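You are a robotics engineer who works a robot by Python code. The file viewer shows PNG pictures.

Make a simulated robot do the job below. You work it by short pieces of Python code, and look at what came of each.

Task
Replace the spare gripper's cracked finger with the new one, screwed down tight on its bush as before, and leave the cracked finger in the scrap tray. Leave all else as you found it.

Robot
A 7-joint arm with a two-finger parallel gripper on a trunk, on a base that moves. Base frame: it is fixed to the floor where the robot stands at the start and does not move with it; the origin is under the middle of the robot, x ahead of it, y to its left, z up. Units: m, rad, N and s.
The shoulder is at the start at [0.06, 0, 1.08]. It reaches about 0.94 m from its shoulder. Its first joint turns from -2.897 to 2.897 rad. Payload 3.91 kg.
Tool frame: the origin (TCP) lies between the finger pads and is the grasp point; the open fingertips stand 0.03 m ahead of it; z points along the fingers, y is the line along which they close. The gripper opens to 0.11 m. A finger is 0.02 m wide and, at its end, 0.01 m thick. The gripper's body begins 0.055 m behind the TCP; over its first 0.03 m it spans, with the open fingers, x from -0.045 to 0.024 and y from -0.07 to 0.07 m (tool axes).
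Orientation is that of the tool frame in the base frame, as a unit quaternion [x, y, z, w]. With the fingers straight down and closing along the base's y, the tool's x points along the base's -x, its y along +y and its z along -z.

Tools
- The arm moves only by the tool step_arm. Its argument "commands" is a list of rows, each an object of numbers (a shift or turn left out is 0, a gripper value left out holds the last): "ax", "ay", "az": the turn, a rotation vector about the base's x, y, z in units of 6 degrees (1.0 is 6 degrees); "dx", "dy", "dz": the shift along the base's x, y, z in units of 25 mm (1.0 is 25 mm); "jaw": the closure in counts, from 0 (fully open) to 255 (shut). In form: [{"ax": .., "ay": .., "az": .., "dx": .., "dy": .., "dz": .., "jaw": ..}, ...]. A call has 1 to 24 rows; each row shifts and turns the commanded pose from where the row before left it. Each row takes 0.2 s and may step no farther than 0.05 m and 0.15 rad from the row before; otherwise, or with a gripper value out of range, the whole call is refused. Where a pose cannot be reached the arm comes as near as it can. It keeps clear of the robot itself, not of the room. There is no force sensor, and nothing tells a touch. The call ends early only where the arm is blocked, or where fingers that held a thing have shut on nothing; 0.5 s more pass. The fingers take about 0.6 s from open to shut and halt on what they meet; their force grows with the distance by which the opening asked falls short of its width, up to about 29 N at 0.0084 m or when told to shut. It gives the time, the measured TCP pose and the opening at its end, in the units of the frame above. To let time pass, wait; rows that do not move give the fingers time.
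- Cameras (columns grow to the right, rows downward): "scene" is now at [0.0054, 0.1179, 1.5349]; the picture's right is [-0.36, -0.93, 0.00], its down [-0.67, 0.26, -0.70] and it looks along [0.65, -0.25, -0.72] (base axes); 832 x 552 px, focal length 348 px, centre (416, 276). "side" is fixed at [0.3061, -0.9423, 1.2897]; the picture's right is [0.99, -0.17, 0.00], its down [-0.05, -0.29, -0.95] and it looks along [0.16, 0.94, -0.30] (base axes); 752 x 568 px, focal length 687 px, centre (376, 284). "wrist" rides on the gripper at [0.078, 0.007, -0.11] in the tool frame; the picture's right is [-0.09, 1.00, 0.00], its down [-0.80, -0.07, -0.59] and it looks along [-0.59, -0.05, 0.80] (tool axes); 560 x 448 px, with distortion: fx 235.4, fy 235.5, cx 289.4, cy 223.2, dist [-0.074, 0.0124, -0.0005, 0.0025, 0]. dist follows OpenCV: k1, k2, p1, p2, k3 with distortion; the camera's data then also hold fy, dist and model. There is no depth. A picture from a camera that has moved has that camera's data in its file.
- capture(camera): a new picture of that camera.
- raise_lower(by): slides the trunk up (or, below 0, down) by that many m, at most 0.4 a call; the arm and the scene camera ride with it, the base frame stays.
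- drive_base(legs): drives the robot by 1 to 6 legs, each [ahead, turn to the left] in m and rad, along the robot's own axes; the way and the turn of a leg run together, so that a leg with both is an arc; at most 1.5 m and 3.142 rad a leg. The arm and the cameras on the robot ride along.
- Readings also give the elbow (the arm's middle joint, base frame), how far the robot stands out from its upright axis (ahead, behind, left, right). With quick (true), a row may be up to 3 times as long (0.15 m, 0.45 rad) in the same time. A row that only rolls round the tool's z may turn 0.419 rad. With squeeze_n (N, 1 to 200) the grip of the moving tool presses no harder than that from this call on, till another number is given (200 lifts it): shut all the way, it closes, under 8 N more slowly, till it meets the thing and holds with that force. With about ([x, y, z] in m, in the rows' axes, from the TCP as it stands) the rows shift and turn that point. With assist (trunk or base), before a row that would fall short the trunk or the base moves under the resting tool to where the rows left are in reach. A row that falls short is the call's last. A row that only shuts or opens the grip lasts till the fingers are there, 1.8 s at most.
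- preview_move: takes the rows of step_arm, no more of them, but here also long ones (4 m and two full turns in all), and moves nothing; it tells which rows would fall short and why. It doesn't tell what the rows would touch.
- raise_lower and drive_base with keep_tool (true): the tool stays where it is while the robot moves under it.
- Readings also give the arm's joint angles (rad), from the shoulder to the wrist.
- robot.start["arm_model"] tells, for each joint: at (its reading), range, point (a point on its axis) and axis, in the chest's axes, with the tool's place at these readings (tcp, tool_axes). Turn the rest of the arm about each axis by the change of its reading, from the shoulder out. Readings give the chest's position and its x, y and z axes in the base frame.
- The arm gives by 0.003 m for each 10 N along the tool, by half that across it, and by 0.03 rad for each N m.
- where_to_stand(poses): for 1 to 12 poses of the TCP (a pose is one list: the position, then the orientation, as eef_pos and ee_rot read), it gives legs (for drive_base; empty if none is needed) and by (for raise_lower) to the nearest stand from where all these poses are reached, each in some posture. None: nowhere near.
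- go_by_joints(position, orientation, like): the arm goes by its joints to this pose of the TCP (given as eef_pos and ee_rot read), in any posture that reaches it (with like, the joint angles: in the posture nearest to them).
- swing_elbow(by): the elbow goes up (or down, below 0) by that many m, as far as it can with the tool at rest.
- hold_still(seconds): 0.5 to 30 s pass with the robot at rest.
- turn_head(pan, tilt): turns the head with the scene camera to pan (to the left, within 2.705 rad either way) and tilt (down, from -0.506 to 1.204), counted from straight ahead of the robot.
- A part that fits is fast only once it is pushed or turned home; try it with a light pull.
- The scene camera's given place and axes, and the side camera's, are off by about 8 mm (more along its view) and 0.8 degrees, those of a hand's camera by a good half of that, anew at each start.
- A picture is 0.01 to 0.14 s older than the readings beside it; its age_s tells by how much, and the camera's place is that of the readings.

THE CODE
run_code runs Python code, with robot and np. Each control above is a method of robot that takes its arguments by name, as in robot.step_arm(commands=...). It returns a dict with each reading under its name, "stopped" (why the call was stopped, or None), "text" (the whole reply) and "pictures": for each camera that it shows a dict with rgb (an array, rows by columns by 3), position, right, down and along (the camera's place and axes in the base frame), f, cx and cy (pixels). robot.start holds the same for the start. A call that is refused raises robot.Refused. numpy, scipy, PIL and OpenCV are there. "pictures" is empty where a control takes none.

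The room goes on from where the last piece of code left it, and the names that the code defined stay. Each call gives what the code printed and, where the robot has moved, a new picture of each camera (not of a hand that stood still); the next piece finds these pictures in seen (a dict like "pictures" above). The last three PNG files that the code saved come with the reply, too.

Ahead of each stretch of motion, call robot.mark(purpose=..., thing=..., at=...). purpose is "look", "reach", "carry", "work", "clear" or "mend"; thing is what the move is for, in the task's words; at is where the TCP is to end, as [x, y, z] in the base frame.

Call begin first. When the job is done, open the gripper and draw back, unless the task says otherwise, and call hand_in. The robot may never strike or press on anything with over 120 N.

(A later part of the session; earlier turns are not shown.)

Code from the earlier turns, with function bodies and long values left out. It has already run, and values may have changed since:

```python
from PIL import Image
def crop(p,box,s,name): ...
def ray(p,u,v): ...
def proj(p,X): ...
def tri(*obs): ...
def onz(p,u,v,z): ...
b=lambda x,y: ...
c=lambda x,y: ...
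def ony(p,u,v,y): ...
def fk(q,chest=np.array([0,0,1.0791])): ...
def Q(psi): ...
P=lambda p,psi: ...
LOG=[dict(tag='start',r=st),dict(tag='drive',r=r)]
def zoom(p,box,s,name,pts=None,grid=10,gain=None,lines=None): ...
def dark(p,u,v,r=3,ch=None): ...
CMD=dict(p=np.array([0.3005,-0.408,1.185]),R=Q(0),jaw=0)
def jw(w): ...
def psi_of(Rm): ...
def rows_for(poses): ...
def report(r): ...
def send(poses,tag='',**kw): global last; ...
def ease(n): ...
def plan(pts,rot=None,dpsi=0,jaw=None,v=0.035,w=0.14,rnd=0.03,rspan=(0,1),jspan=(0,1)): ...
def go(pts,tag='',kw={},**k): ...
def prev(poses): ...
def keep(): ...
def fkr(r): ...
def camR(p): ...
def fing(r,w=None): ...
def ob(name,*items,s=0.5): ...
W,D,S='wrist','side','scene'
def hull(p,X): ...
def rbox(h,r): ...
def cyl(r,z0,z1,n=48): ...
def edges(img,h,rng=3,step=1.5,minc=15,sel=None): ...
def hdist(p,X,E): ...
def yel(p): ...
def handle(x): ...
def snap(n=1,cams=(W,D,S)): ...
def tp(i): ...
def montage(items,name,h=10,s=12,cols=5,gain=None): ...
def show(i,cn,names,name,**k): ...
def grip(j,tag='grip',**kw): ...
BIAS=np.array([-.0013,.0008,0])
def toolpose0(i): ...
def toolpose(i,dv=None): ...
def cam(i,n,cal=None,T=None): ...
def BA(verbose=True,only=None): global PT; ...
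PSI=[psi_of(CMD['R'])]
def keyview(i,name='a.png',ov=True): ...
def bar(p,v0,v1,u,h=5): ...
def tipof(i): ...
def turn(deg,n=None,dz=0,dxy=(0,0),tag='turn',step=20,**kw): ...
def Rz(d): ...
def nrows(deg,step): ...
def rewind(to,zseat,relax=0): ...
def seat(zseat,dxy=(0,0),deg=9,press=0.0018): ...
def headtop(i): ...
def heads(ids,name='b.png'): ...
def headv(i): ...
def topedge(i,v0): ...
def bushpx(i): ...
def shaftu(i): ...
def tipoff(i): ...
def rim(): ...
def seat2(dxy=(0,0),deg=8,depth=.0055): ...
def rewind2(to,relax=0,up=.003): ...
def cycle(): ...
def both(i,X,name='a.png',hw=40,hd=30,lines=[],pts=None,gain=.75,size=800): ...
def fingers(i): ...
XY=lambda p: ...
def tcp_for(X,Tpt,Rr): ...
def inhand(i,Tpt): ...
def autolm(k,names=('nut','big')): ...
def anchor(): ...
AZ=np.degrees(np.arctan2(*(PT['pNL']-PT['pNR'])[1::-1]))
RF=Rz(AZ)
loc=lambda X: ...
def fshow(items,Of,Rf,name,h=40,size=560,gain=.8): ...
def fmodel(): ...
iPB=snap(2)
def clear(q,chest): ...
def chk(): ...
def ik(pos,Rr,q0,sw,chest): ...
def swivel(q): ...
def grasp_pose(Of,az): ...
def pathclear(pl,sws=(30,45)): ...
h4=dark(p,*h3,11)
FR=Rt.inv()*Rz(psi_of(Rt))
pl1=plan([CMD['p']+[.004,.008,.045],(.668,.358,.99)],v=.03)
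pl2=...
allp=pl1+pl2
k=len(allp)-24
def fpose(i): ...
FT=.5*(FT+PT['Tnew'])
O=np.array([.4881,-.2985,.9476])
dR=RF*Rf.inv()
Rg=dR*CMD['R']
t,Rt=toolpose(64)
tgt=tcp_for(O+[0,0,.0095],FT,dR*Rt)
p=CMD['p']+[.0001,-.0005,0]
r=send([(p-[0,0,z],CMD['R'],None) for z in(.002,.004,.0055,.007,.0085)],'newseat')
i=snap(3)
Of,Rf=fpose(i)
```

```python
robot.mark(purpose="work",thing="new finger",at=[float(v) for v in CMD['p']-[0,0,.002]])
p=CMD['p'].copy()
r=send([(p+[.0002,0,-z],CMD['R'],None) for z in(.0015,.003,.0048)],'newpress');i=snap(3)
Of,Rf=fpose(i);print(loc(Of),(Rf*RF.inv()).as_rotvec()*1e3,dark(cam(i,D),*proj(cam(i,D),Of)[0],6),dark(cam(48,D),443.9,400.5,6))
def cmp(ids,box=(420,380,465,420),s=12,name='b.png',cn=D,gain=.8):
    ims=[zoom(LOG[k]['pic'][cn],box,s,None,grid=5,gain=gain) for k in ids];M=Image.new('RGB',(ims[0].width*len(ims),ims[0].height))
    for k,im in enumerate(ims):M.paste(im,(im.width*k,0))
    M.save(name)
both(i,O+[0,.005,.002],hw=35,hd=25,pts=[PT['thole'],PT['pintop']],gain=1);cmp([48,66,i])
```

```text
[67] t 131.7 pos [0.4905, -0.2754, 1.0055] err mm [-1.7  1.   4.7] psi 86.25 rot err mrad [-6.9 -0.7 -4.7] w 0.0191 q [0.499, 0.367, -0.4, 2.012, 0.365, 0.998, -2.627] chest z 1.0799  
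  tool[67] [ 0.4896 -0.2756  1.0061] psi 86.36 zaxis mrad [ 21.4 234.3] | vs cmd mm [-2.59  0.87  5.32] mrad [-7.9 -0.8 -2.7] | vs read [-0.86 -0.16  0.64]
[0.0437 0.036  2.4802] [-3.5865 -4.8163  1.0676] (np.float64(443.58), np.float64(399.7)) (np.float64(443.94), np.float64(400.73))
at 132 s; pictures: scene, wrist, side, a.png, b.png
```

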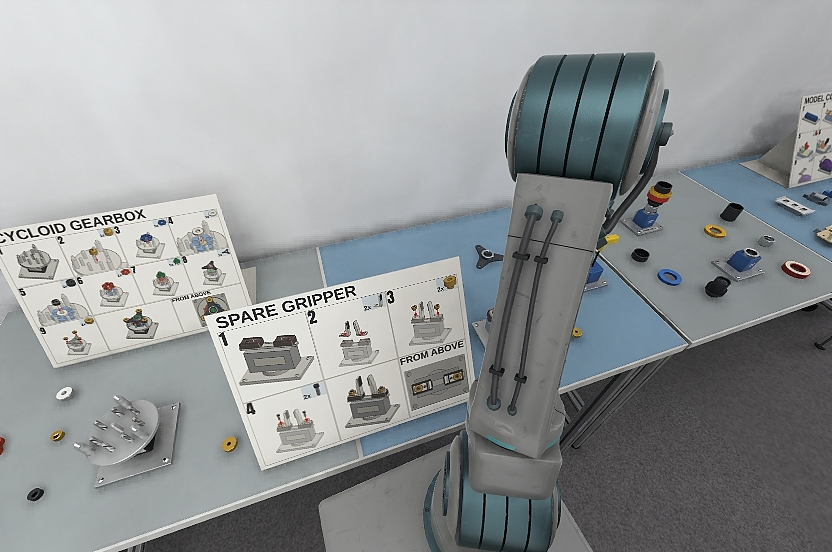

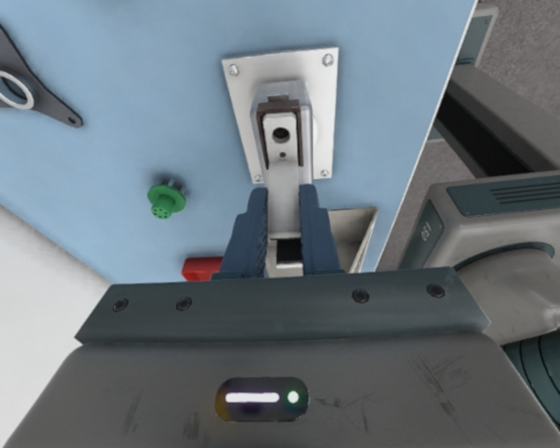

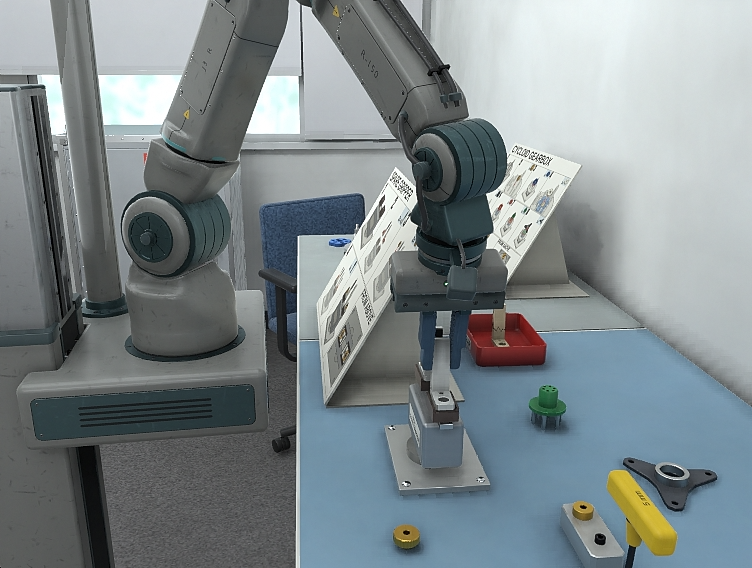

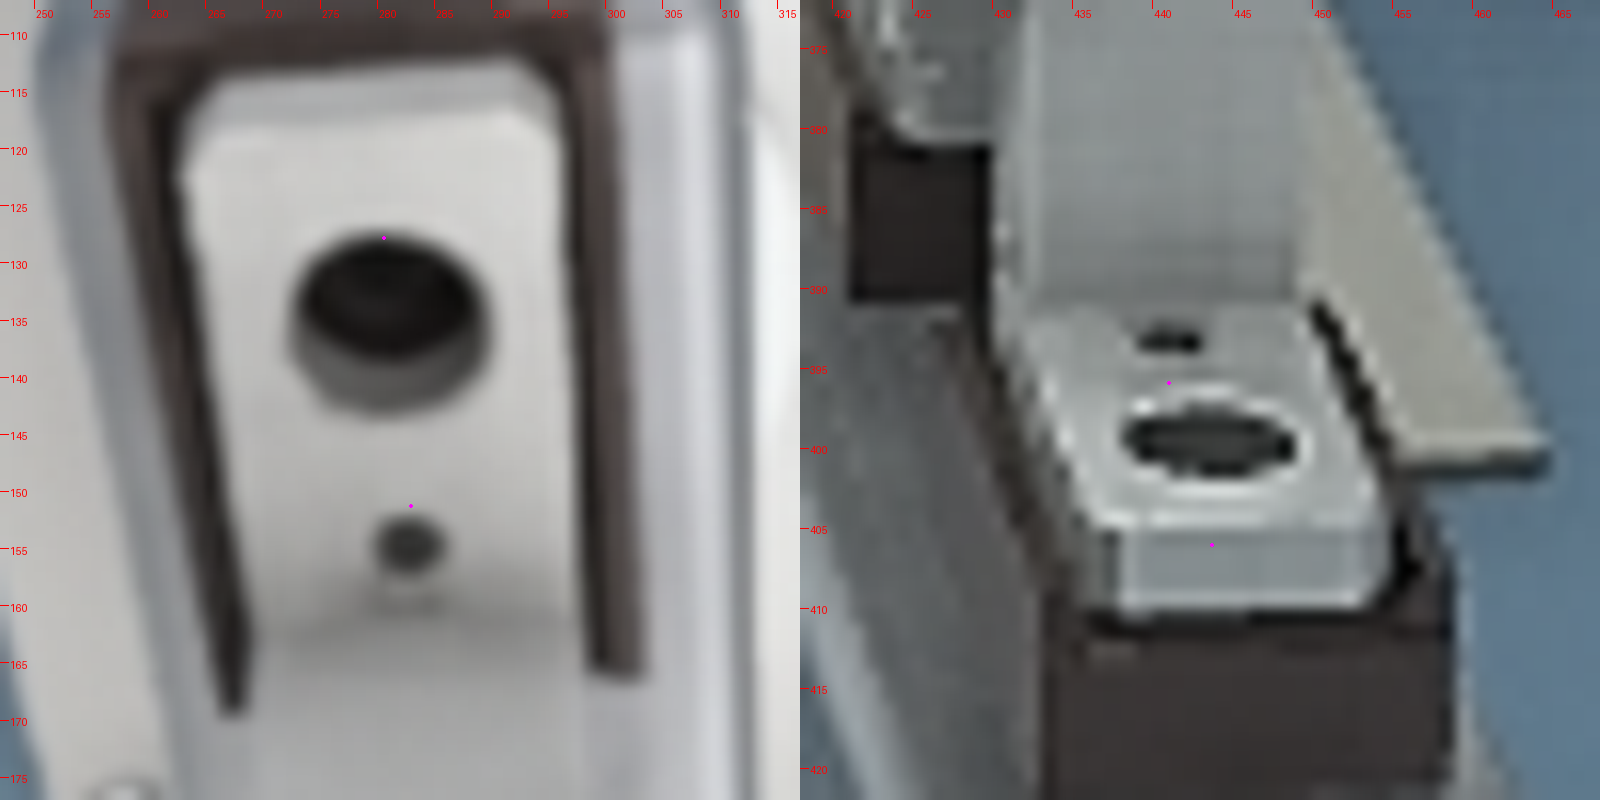

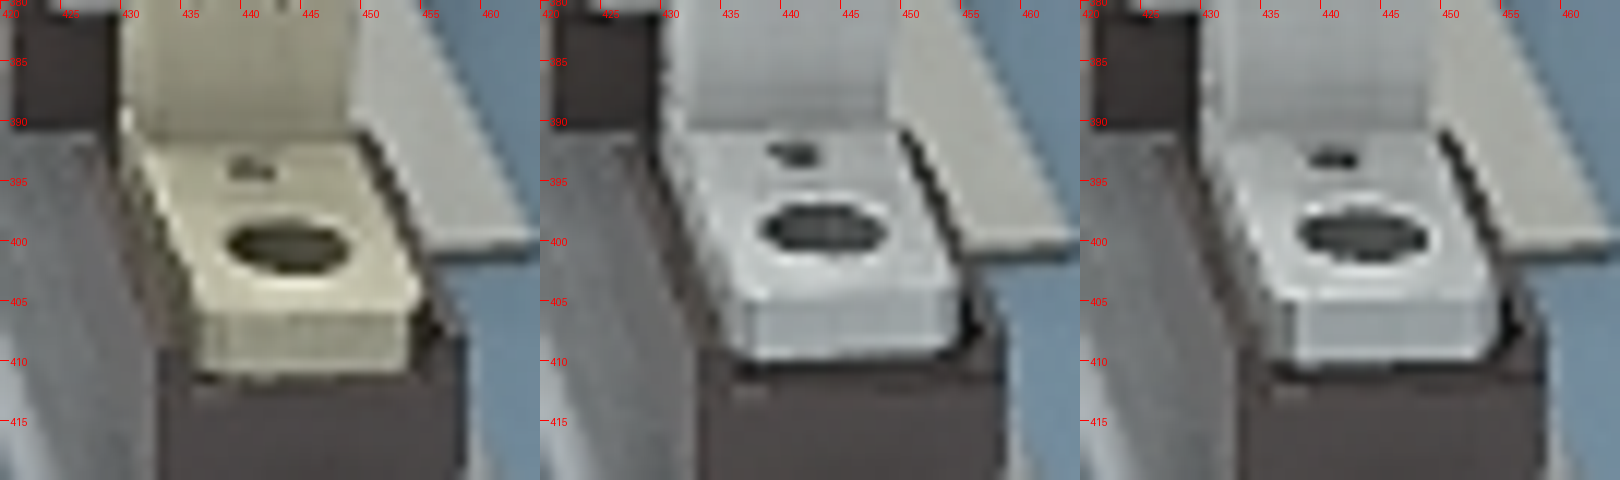

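```python
p=CMD['p'].copy()
r=send([(p+[.0004,0,-.001],CMD['R'],None),(p+[.0008,0,-.002],CMD['R'],None),(p+[.0008,0,-.003],CMD['R'],None)],'newpress');i=snap(3)
Of,Rf=fpose(i);print(loc(Of),(Rf*RF.inv()).as_rotvec()*1e3,dark(cam(i,D),443.7,400,6),dark(cam(48,D),443.9,400.5,6))
both(i,O+[0,.005,.002],hw=35,hd=25,pts=[PT['thole'],PT['pintop']],gain=.6);cmp([48,67,i])
```

```text
[68] t 132.6 pos [0.4907, -0.2764, 1.0041] err mm [-2.3  0.   6.3] psi 86.49 rot err mrad [-2.4  2.9  0. ] w 0.019 q [0.501, 0.372, -0.398, 2.011, 0.367, 1.002, -2.628] chest z 1.0799  
  tool[68] [ 0.4901 -0.2755  1.0038] psi 86.32 zaxis mrad [ 18.7 238.1] | vs cmd mm [-2.89  0.94  6.  ] mrad [-4.   2.1 -3. ] | vs read [-0.57  0.91 -0.28]
[ 0.3567 -0.2702  0.0744] [ 0.3453 -1.992   0.7286] (np.float64(443.28), np.float64(400.13)) (np.float64(443.94), np.float64(400.73))
at 133 s; pictures: scene, wrist, side, a.png, b.png
```

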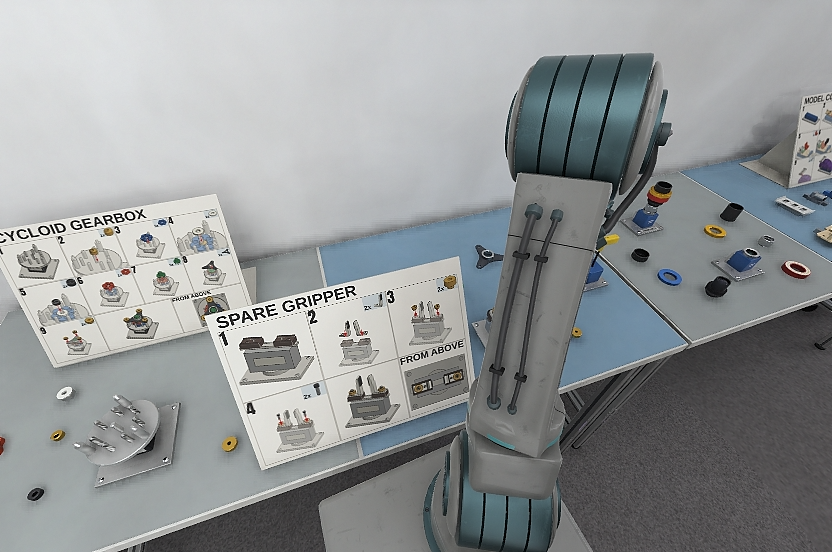

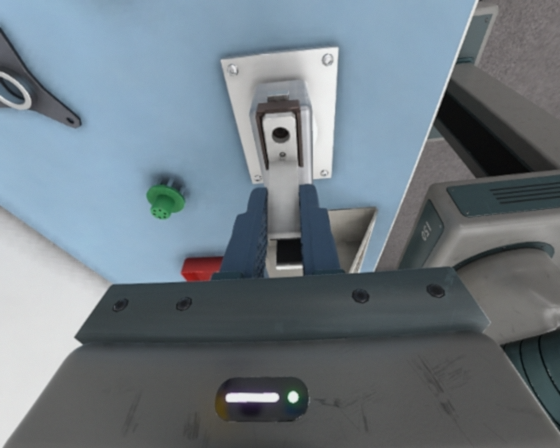

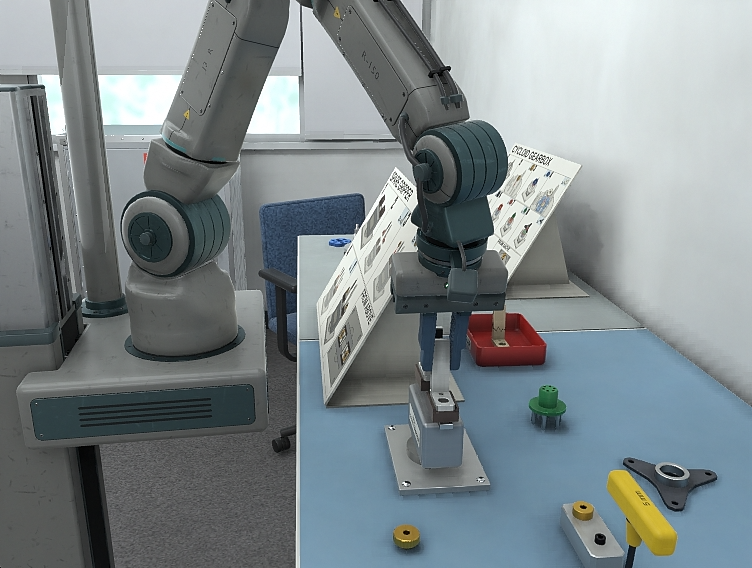

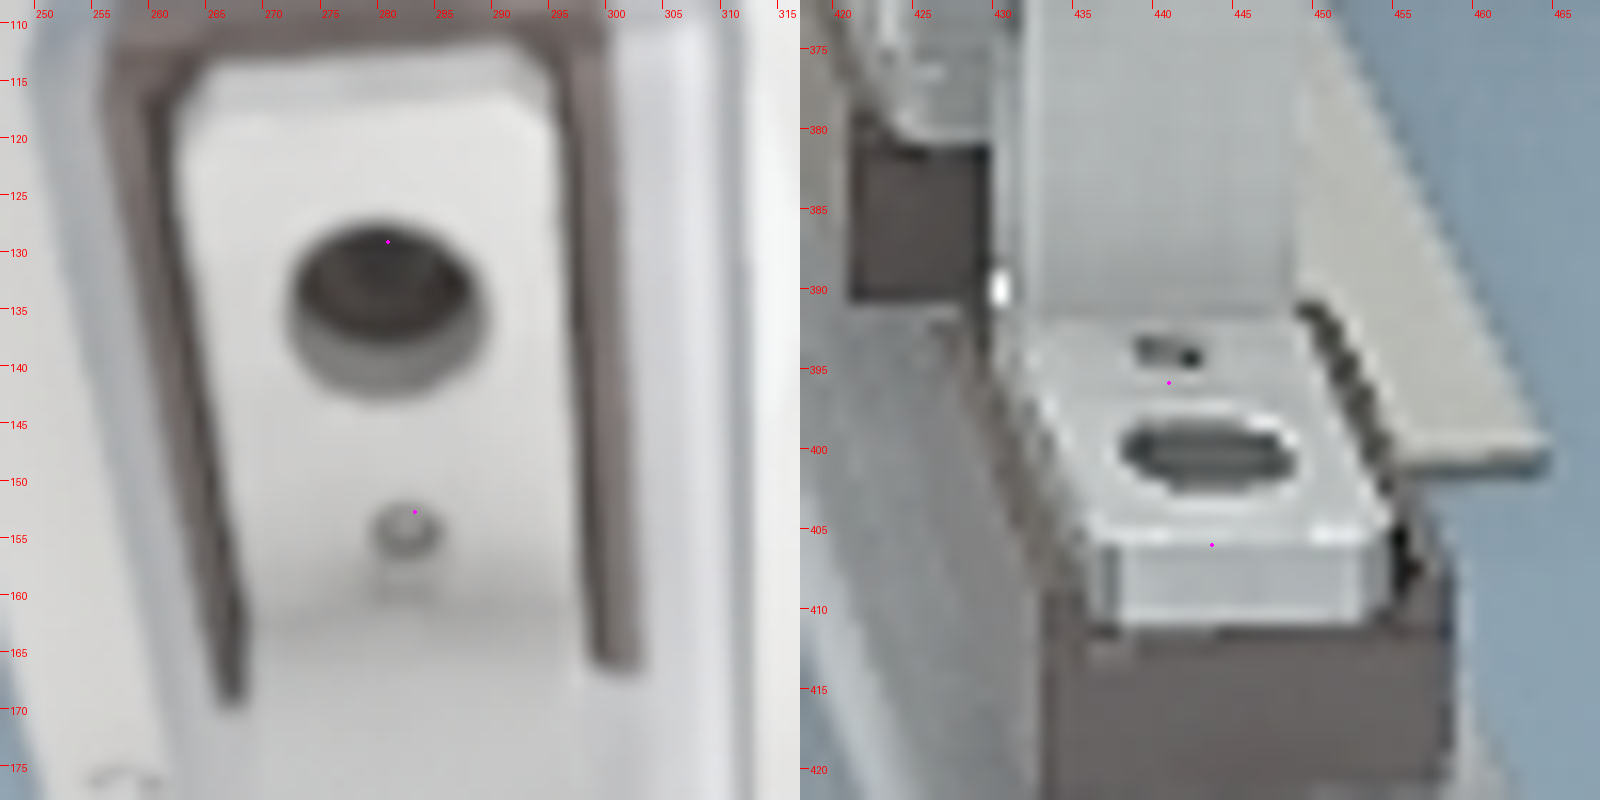

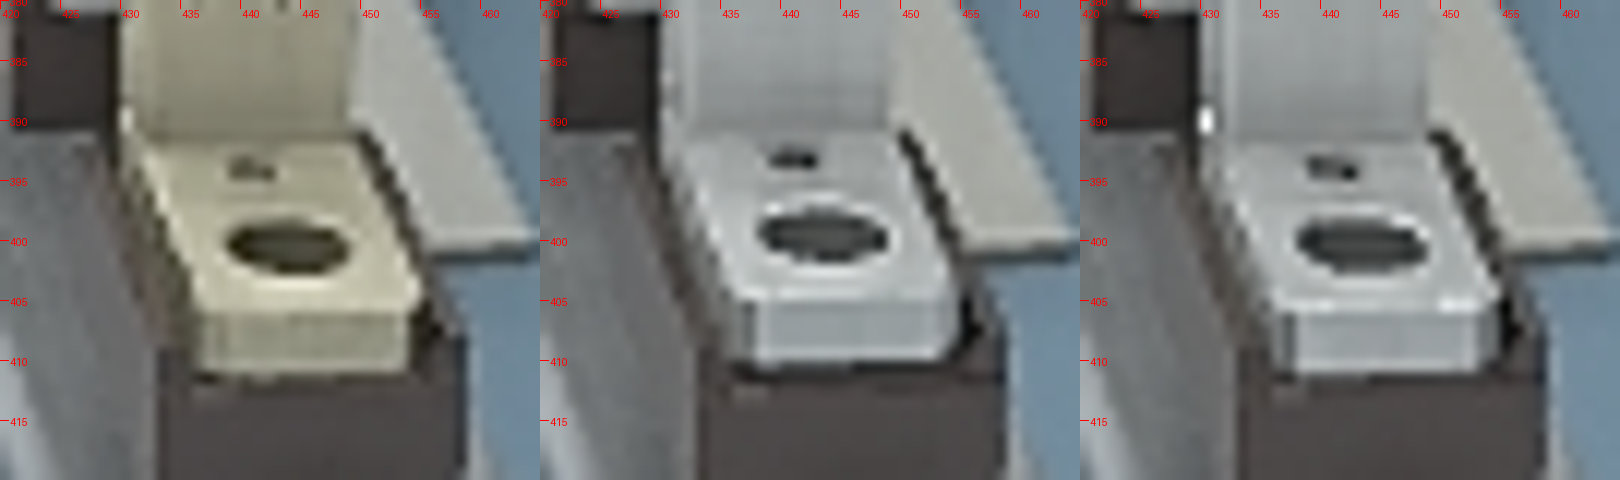

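```python
robot.mark(purpose="clear",thing="new finger",at=[0.49,-0.285,1.05])
p=CMD['p']+[-.001,0,.005]
r=send([(p,CMD['R'],None),(p,CMD['R'],jw(.04))],'release');i=snap(3);iR=i;anchor()
pb=tri((cam(iPB,W),*dark(cam(iPB,W),284.1,202,7,ch=0)),(cam(i,D),*dark(cam(i,D),583,507,5,ch=0)));print(pb,PT['big'])
BP=np.r_[pb[0][:2],.8793]
robot.mark(purpose="reach",thing="bush",at=[float(BP[0]),float(BP[1]),0.9035])
tgt=BP+[0,0,.0245]-BIAS
up=plan([CMD['p']+[0,-.006,.042]],v=.02);sv=dict(CMD);CMD['p']=up[-1][0]
pl=up+plan([CMD['p']+[.04,-.05,.005],tgt+[0,0,.05],tgt],rot=Q(86.4),rnd=.03,rspan=(0,.7),jaw=jw(.036));CMD.update(sv);prev(pl)
r=send(pl,'tobush');PSI[0]=86.4;i=snap(3)
both(i,BP,hw=40,hd=30,lines=fingers(i)+[cyl(.0098,-.009,0)+BP]);print((toolpose(i)[0]-BP)*1e3,dark(cam(i,W),*proj(cam(i,W),BP)[0],7,ch=0))
cmp([5,48,i],box=(415,320,470,425),s=8)
```

```text
[69] t 133.5 pos [0.4912, -0.2765, 1.0021] err mm [-0.8 -0.1 -0.7] psi 86.49 rot err mrad [-2.4  2.9  0. ] w 0.0398 q [0.501, 0.37, -0.396, 2.018, 0.368, 0.995, -2.63] chest z 1.0794  
  tool[69] [ 0.4902 -0.2752  1.0025] psi 86.32 zaxis mrad [ 20.  236.7] | vs cmd mm [-1.82  1.22 -0.36] mrad [-5.4  0.8 -3.3] | vs read [-1.    1.3   0.35]
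(array([ 0.6008, -0.4089,  0.8783]), [0.0002, 0.0002]) [ 0.6006 -0.4099  0.8701]
14 every row is in reach
[70] t 136.7 pos [0.6012, -0.4085, 0.9038] err mm [-0.9  1.2  0. ] psi 86.35 rot err mrad [ 4.3  1.3 -0.8] w 0.0369 q [0.548, 0.819, -0.358, 1.536, 0.351, 0.852, -2.546] chest z 1.0796  
  tool[70] [ 0.6004 -0.408   0.9035] psi 86.47 zaxis mrad [ 3.8 -0.6] | vs cmd mm [-1.7   1.68 -0.25] mrad [-0.6 -3.8  1.1] | vs read [-0.8   0.48 -0.25]
[-0.3997  0.8846 24.2498] (np.float64(284.23), np.float64(202.05))
at 137 s; pictures: scene, wrist, side, a.png, b.png
```

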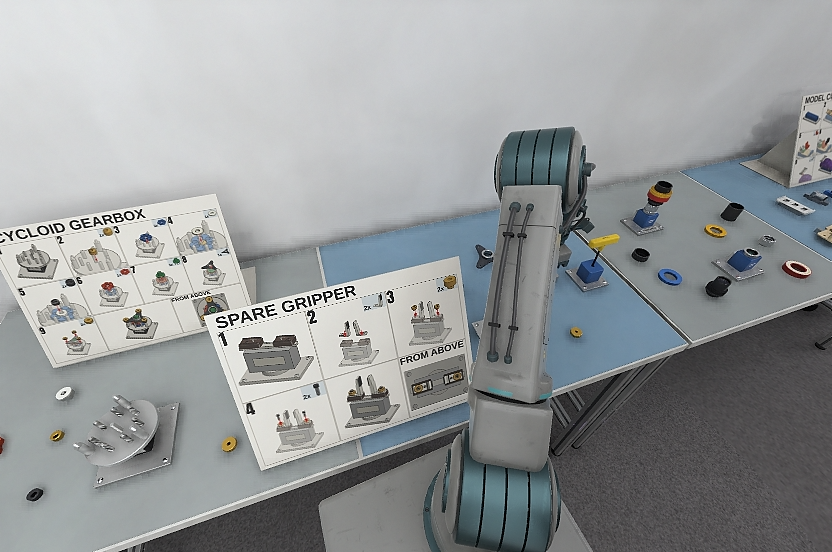

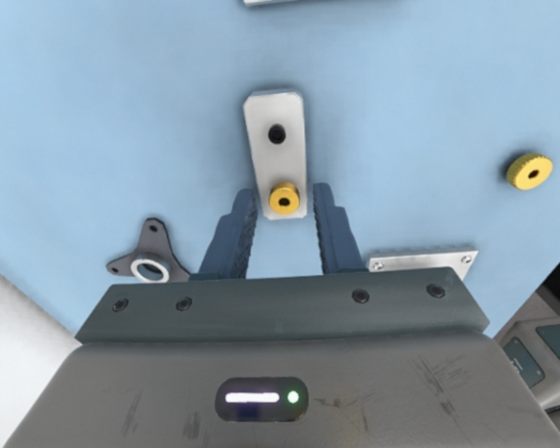

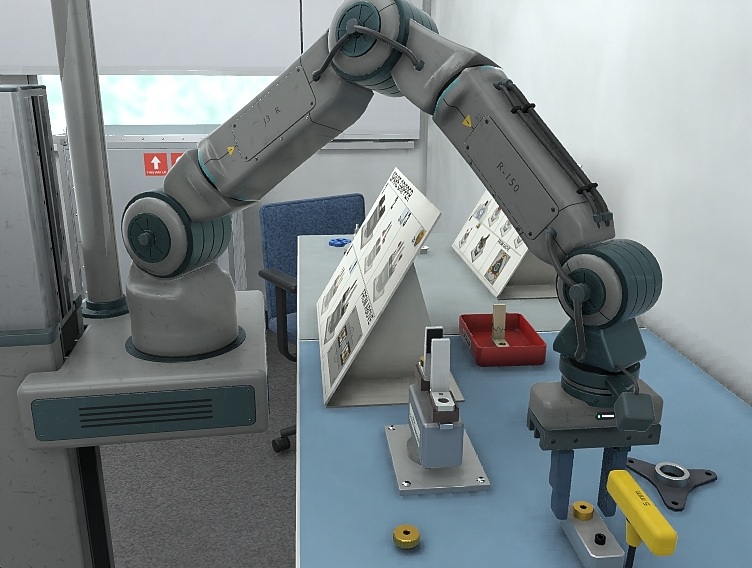

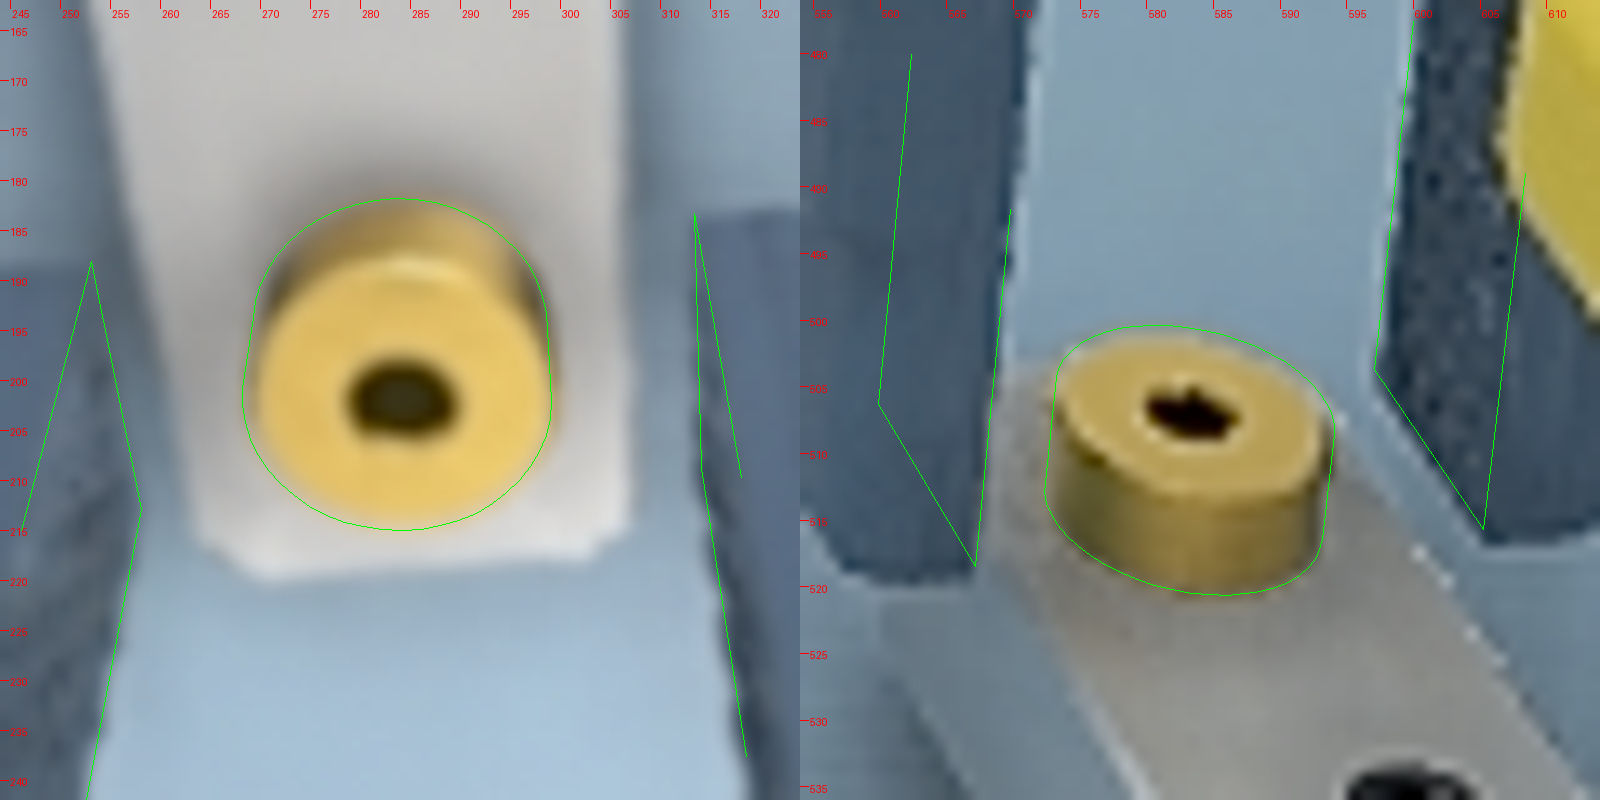

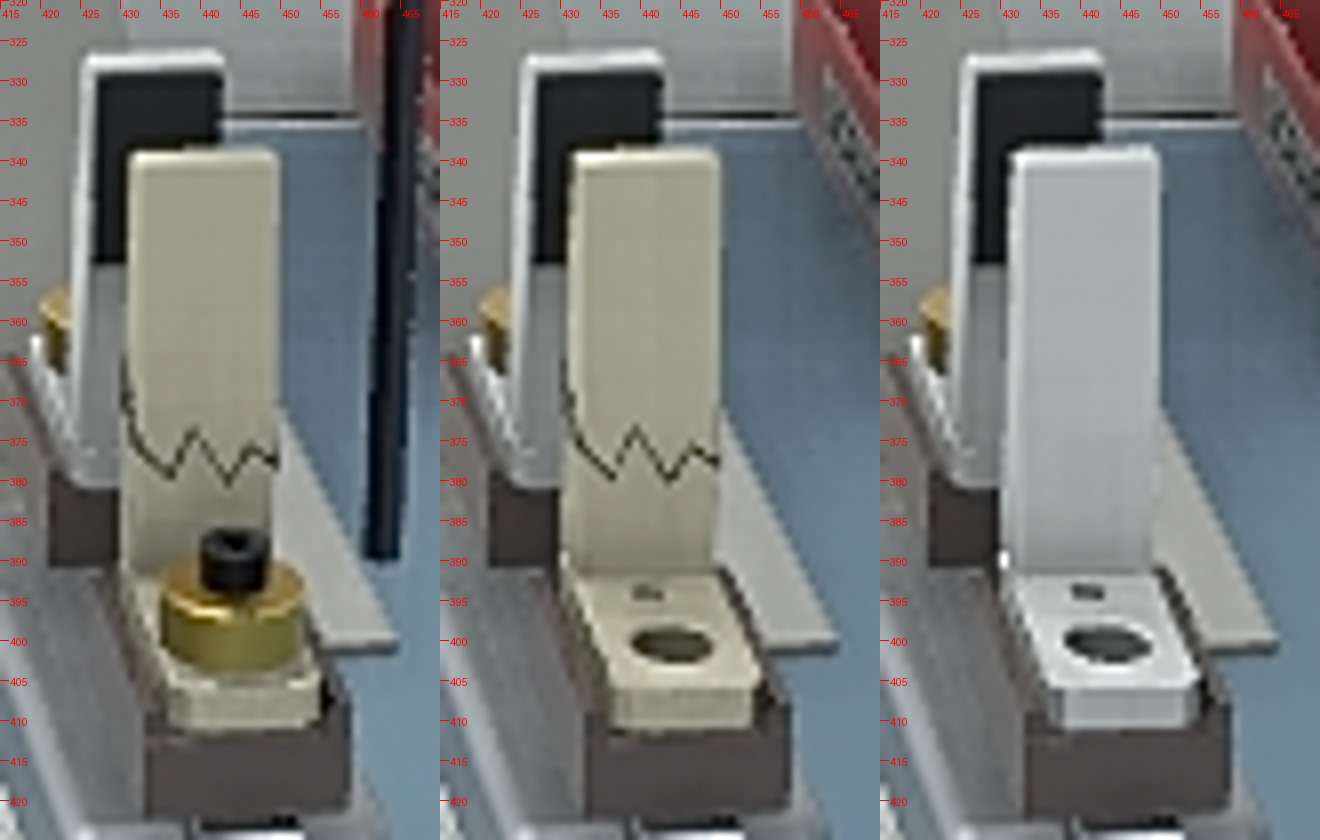

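```python
r=grip(255,'gripbush',squeeze_n=25);assert .016<r['width']<.022
i=snap(2);anchor()
nh=dark(cam(70,D),443.5,400.4,6.5);print(nh)
NH=O.copy();NH[0]=ony(cam(70,D),*nh,O[1])[0];print(NH)
TBt=np.array([0,-.0002,.0250]);TB=TBt+[0,0,.0155]
robot.mark(purpose="carry",thing="bush",at=[0.488,-0.2985,0.9815])
tgt=tcp_for(NH+[0,0,.004],TB,Q(86.4))
up=plan([CMD['p']+[0,0,.012]],v=.006);sv=dict(CMD);CMD['p']=up[-1][0]
pl=up+plan([CMD['p']+[0,0,.05],tgt+[.04,-.045,.02],tgt+[0,0,.018],tgt],rnd=.03);CMD.update(sv)
r=send(pl,'bushcarry');i=snap(3)
X=inhand(i,TB);print((X-NH)*1e3)
both(i,NH+[0,0,.01],pts=[X,NH,inhand(i,TBt)],hw=35,hd=25,lines=[inhand(i,cyl(.0096,0,.009)+TBt),inhand(i,cyl(.005,0.009,.0155)+TBt),cyl(.0055,0,0.0001)+NH])
print(dark(cam(i,W),284.1,202,7,ch=0),proj(cam(i,W),inhand(i,TBt)),dark(cam(i,D),*proj(cam(i,D),inhand(i,TBt))[0],4,ch=0),proj(cam(i,D),inhand(i,TBt)))
show(i,W,['pNR','pFR','nut','big'],'b.png')
```

```text
[71] t 137.9 pos [0.6021, -0.4086, 0.9039] err mm [-0.   1.1  0.1] psi 86.35 rot err mrad [ 4.3  1.3 -0.8] w 0.0186 q [0.548, 0.819, -0.358, 1.536, 0.349, 0.853, -2.546] chest z 1.0796  
  tool[71] [ 0.6014 -0.4079  0.904 ] psi 86.41 zaxis mrad [1.8 1.5] | vs cmd mm [-0.67  1.85  0.17] mrad [ 1.5 -1.8  0.1] | vs read [-0.66  0.74  0.07]
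(np.float64(443.12), np.float64(400.27))
[ 0.4871 -0.2985  0.9476]
[72] t 140.6 pos [0.4836, -0.3004, 0.9918] err mm [-4.6 -1.1 -0.3] psi 86.35 rot err mrad [ 4.3  1.3 -0.8] w 0.0186 q [0.389, 0.349, -0.48, 2.086, 0.234, 0.761, -2.527] chest z 1.0798  
  tool[72] [ 0.4832 -0.2994  0.9919] psi 86.42 zaxis mrad [1.8 0.9] | vs cmd mm [-5.05 -0.16 -0.15] mrad [ 0.9 -1.8  0.3] | vs read [-0.42  0.96  0.15]
[-3.6763 -0.9175  3.8476]
(np.float64(283.81), np.float64(201.39)) [[284.1089 202.841 ]] (np.float64(441.38), np.float64(385.98)) [[440.5334 384.7328]]
at 141 s; pictures: scene, wrist, side, a.png, b.png
```

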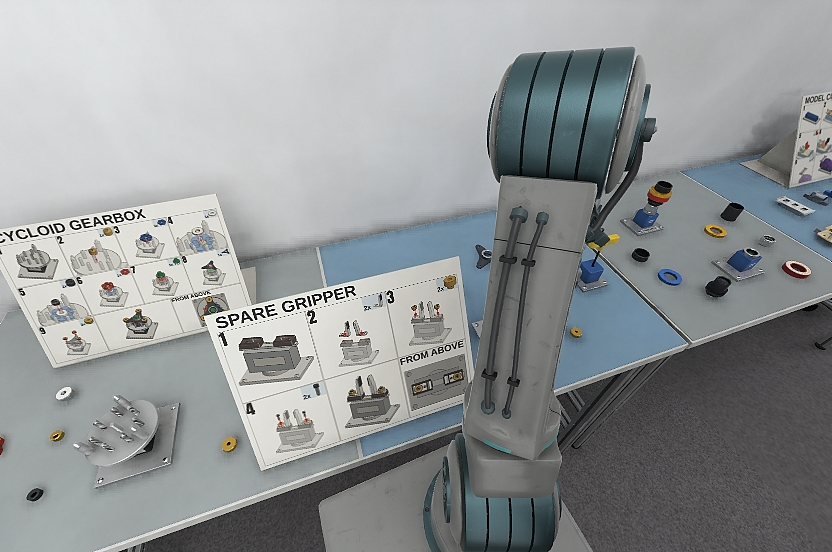

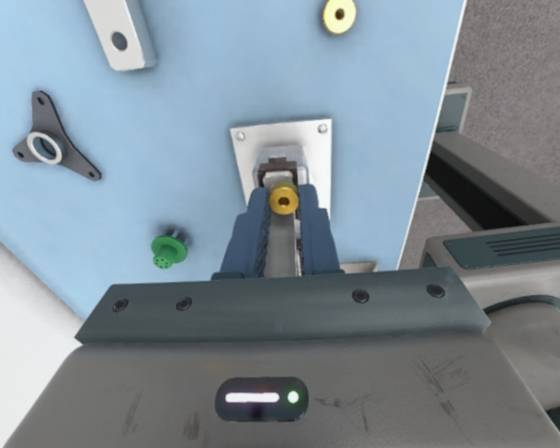

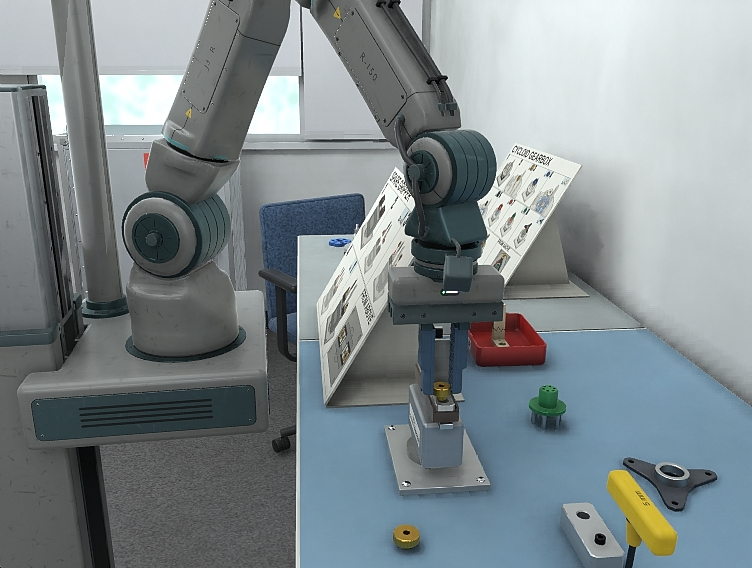

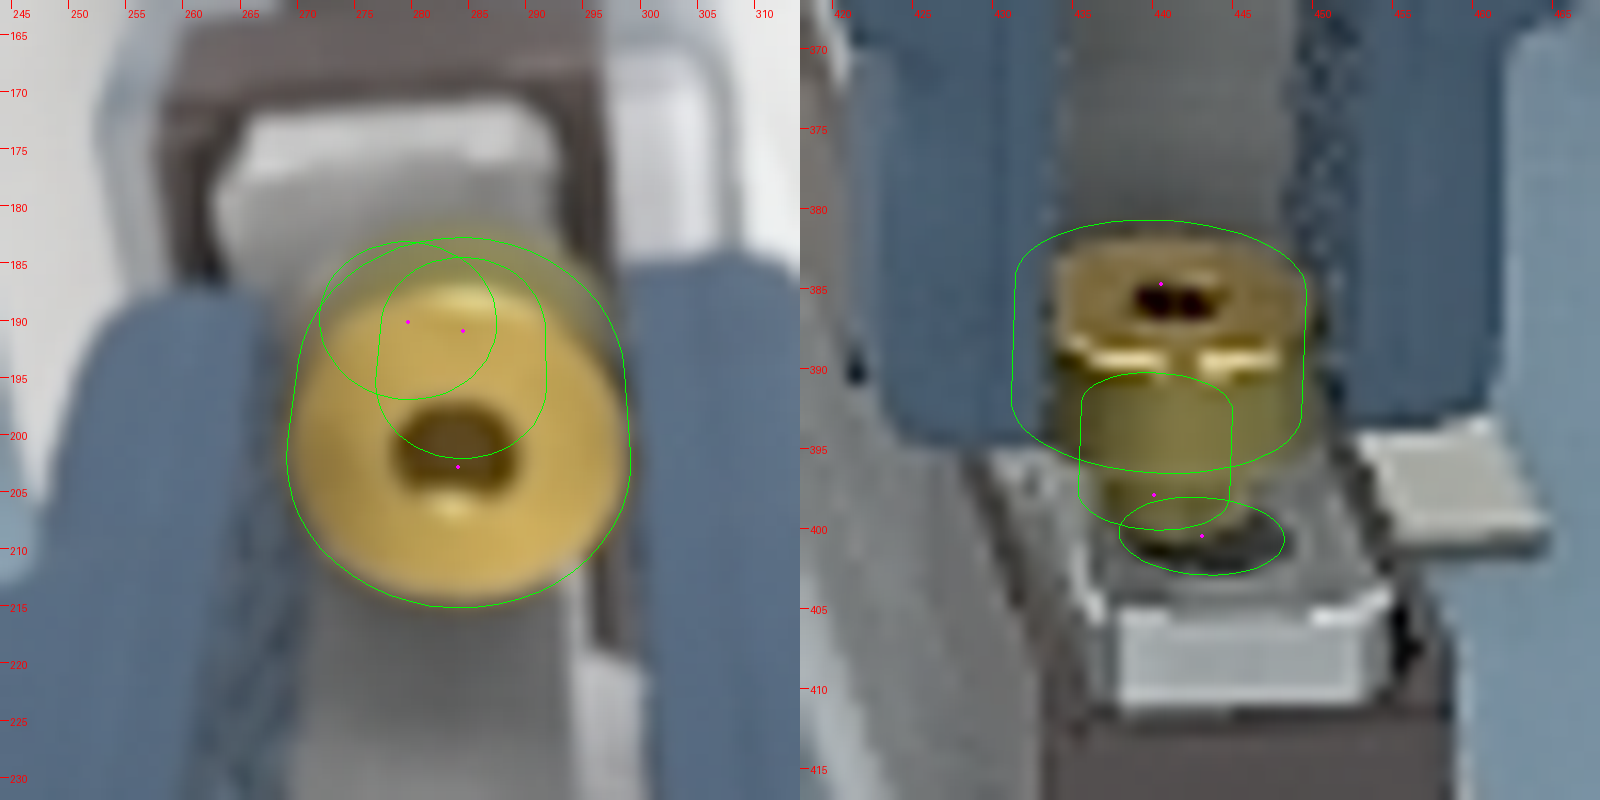

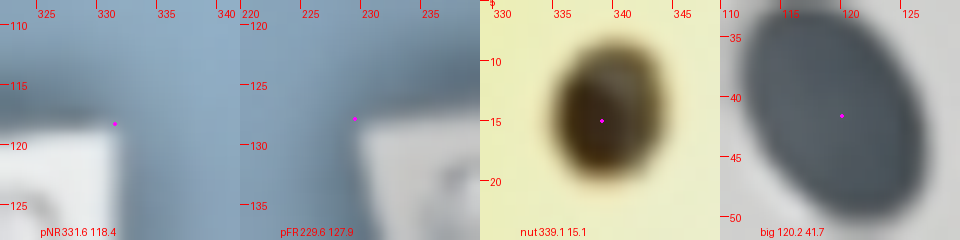

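```python
TBt=np.array([0,-.0004,.0262]);TB=TBt+[0,0,.0155];NH[0]=.4876
anchor();p=CMD['p']+[.0035,.0009,0]
r=go([p],'bushalign',v=.002);i=snap(3)
def bushchk(i):
    X=inhand(i,TB);print((X-NH)*1e3)
    both(i,NH+[0,0,.01],pts=[X,NH,inhand(i,TBt)],hw=35,hd=25,lines=[NH+RF.apply(fmodel()[0])])
    print(dark(cam(i,W),284.1,202,7,ch=0),proj(cam(i,W),inhand(i,TBt)),dark(cam(i,D),*proj(cam(i,D),inhand(i,TBt))[0],4,ch=0),proj(cam(i,D),inhand(i,TBt)),'axis',proj(cam(i,D),np.r_[NH[:2],inhand(i,TBt)[2]]))
bushchk(i)
```

```text
[73] t 141.3 pos [0.4886, -0.3008, 0.9919] err mm [ 0.6 -1.5 -0. ] psi 86.35 rot err mrad [ 4.3  1.3 -0.8] w 0.0186 q [0.386, 0.354, -0.476, 2.075, 0.236, 0.764, -2.519] chest z 1.0798  
  tool[73] [ 0.4884 -0.3001  0.9921] psi 86.36 zaxis mrad [1.4 0.8] | vs cmd mm [ 0.47 -0.71  0.14] mrad [ 0.8 -1.4 -0.8] | vs read [-0.15  0.74  0.19]
[ 1.3045 -1.5456  2.7914]
(np.float64(283.71), np.float64(201.42)) [[283.8337 201.8769]] (np.float64(444.79), np.float64(385.05)) [[445.6547 385.5147]] axis [[444.0919 384.9607]]
at 141 s; pictures: scene, wrist, side, a.png
```

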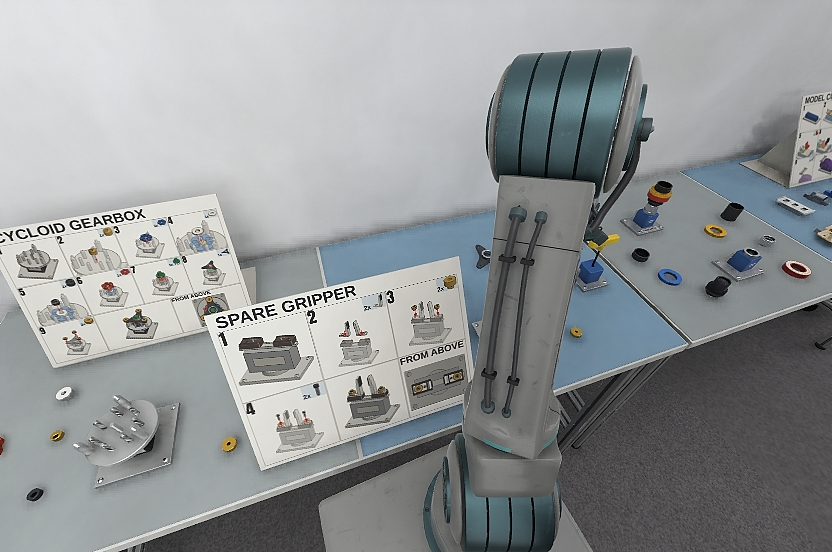

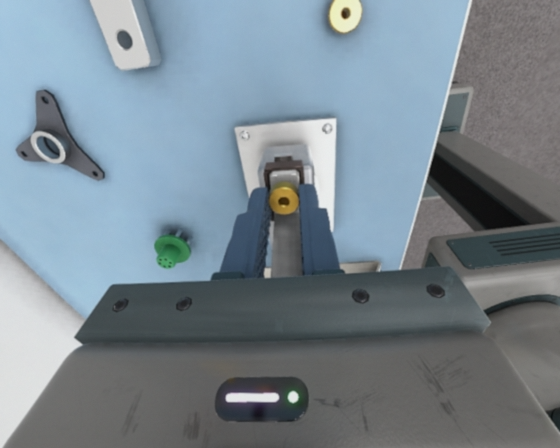

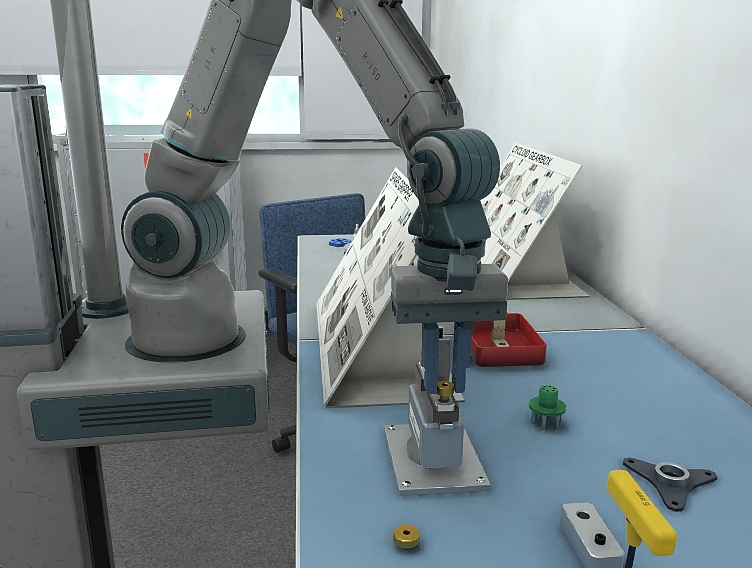

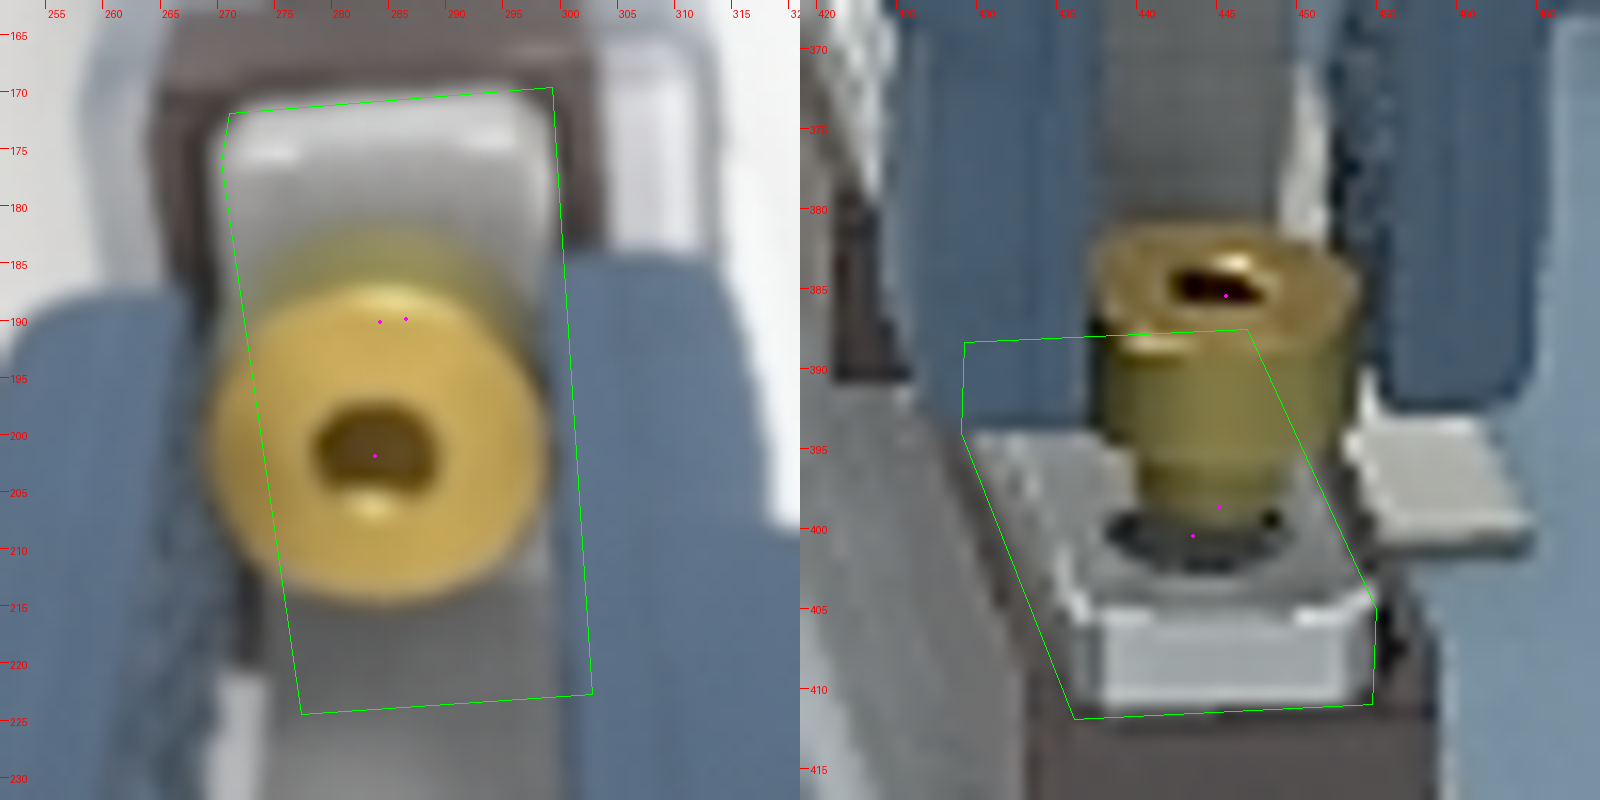

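```python
anchor();p=CMD['p']+[-.0006,.0008,0]
r=send([(p-[0,0,z],CMD['R'],None) for z in(.0015,.003,.005,.007,.009)],'bushin');i=snap(3);bushchk(i);cmp([38,45,i])
```

```text
[74] t 142.8 pos [0.4909, -0.2982, 0.9833] err mm [1.8 1.9 0.2] psi 86.35 rot err mrad [ 4.3  1.3 -0.8] w 0.0186 q [0.389, 0.367, -0.468, 2.086, 0.244, 0.744, -2.524] chest z 1.0798  
  tool[74] [ 0.4887 -0.2971  0.9839] psi 86.37 zaxis mrad [1.4 1.5] | vs cmd mm [-0.45  2.94  0.78] mrad [ 1.5 -1.4 -0.6] | vs read [-2.21  1.08  0.57]
[ 1.5504  1.4186 -5.4331]
(np.float64(283.72), np.float64(201.33)) [[283.8337 201.8769]] (np.float64(444.58), np.float64(391.14)) [[444.8848 391.2809]] axis [[443.8425 391.9745]]
at 143 s; pictures: scene, wrist, side, a.png, b.png
```

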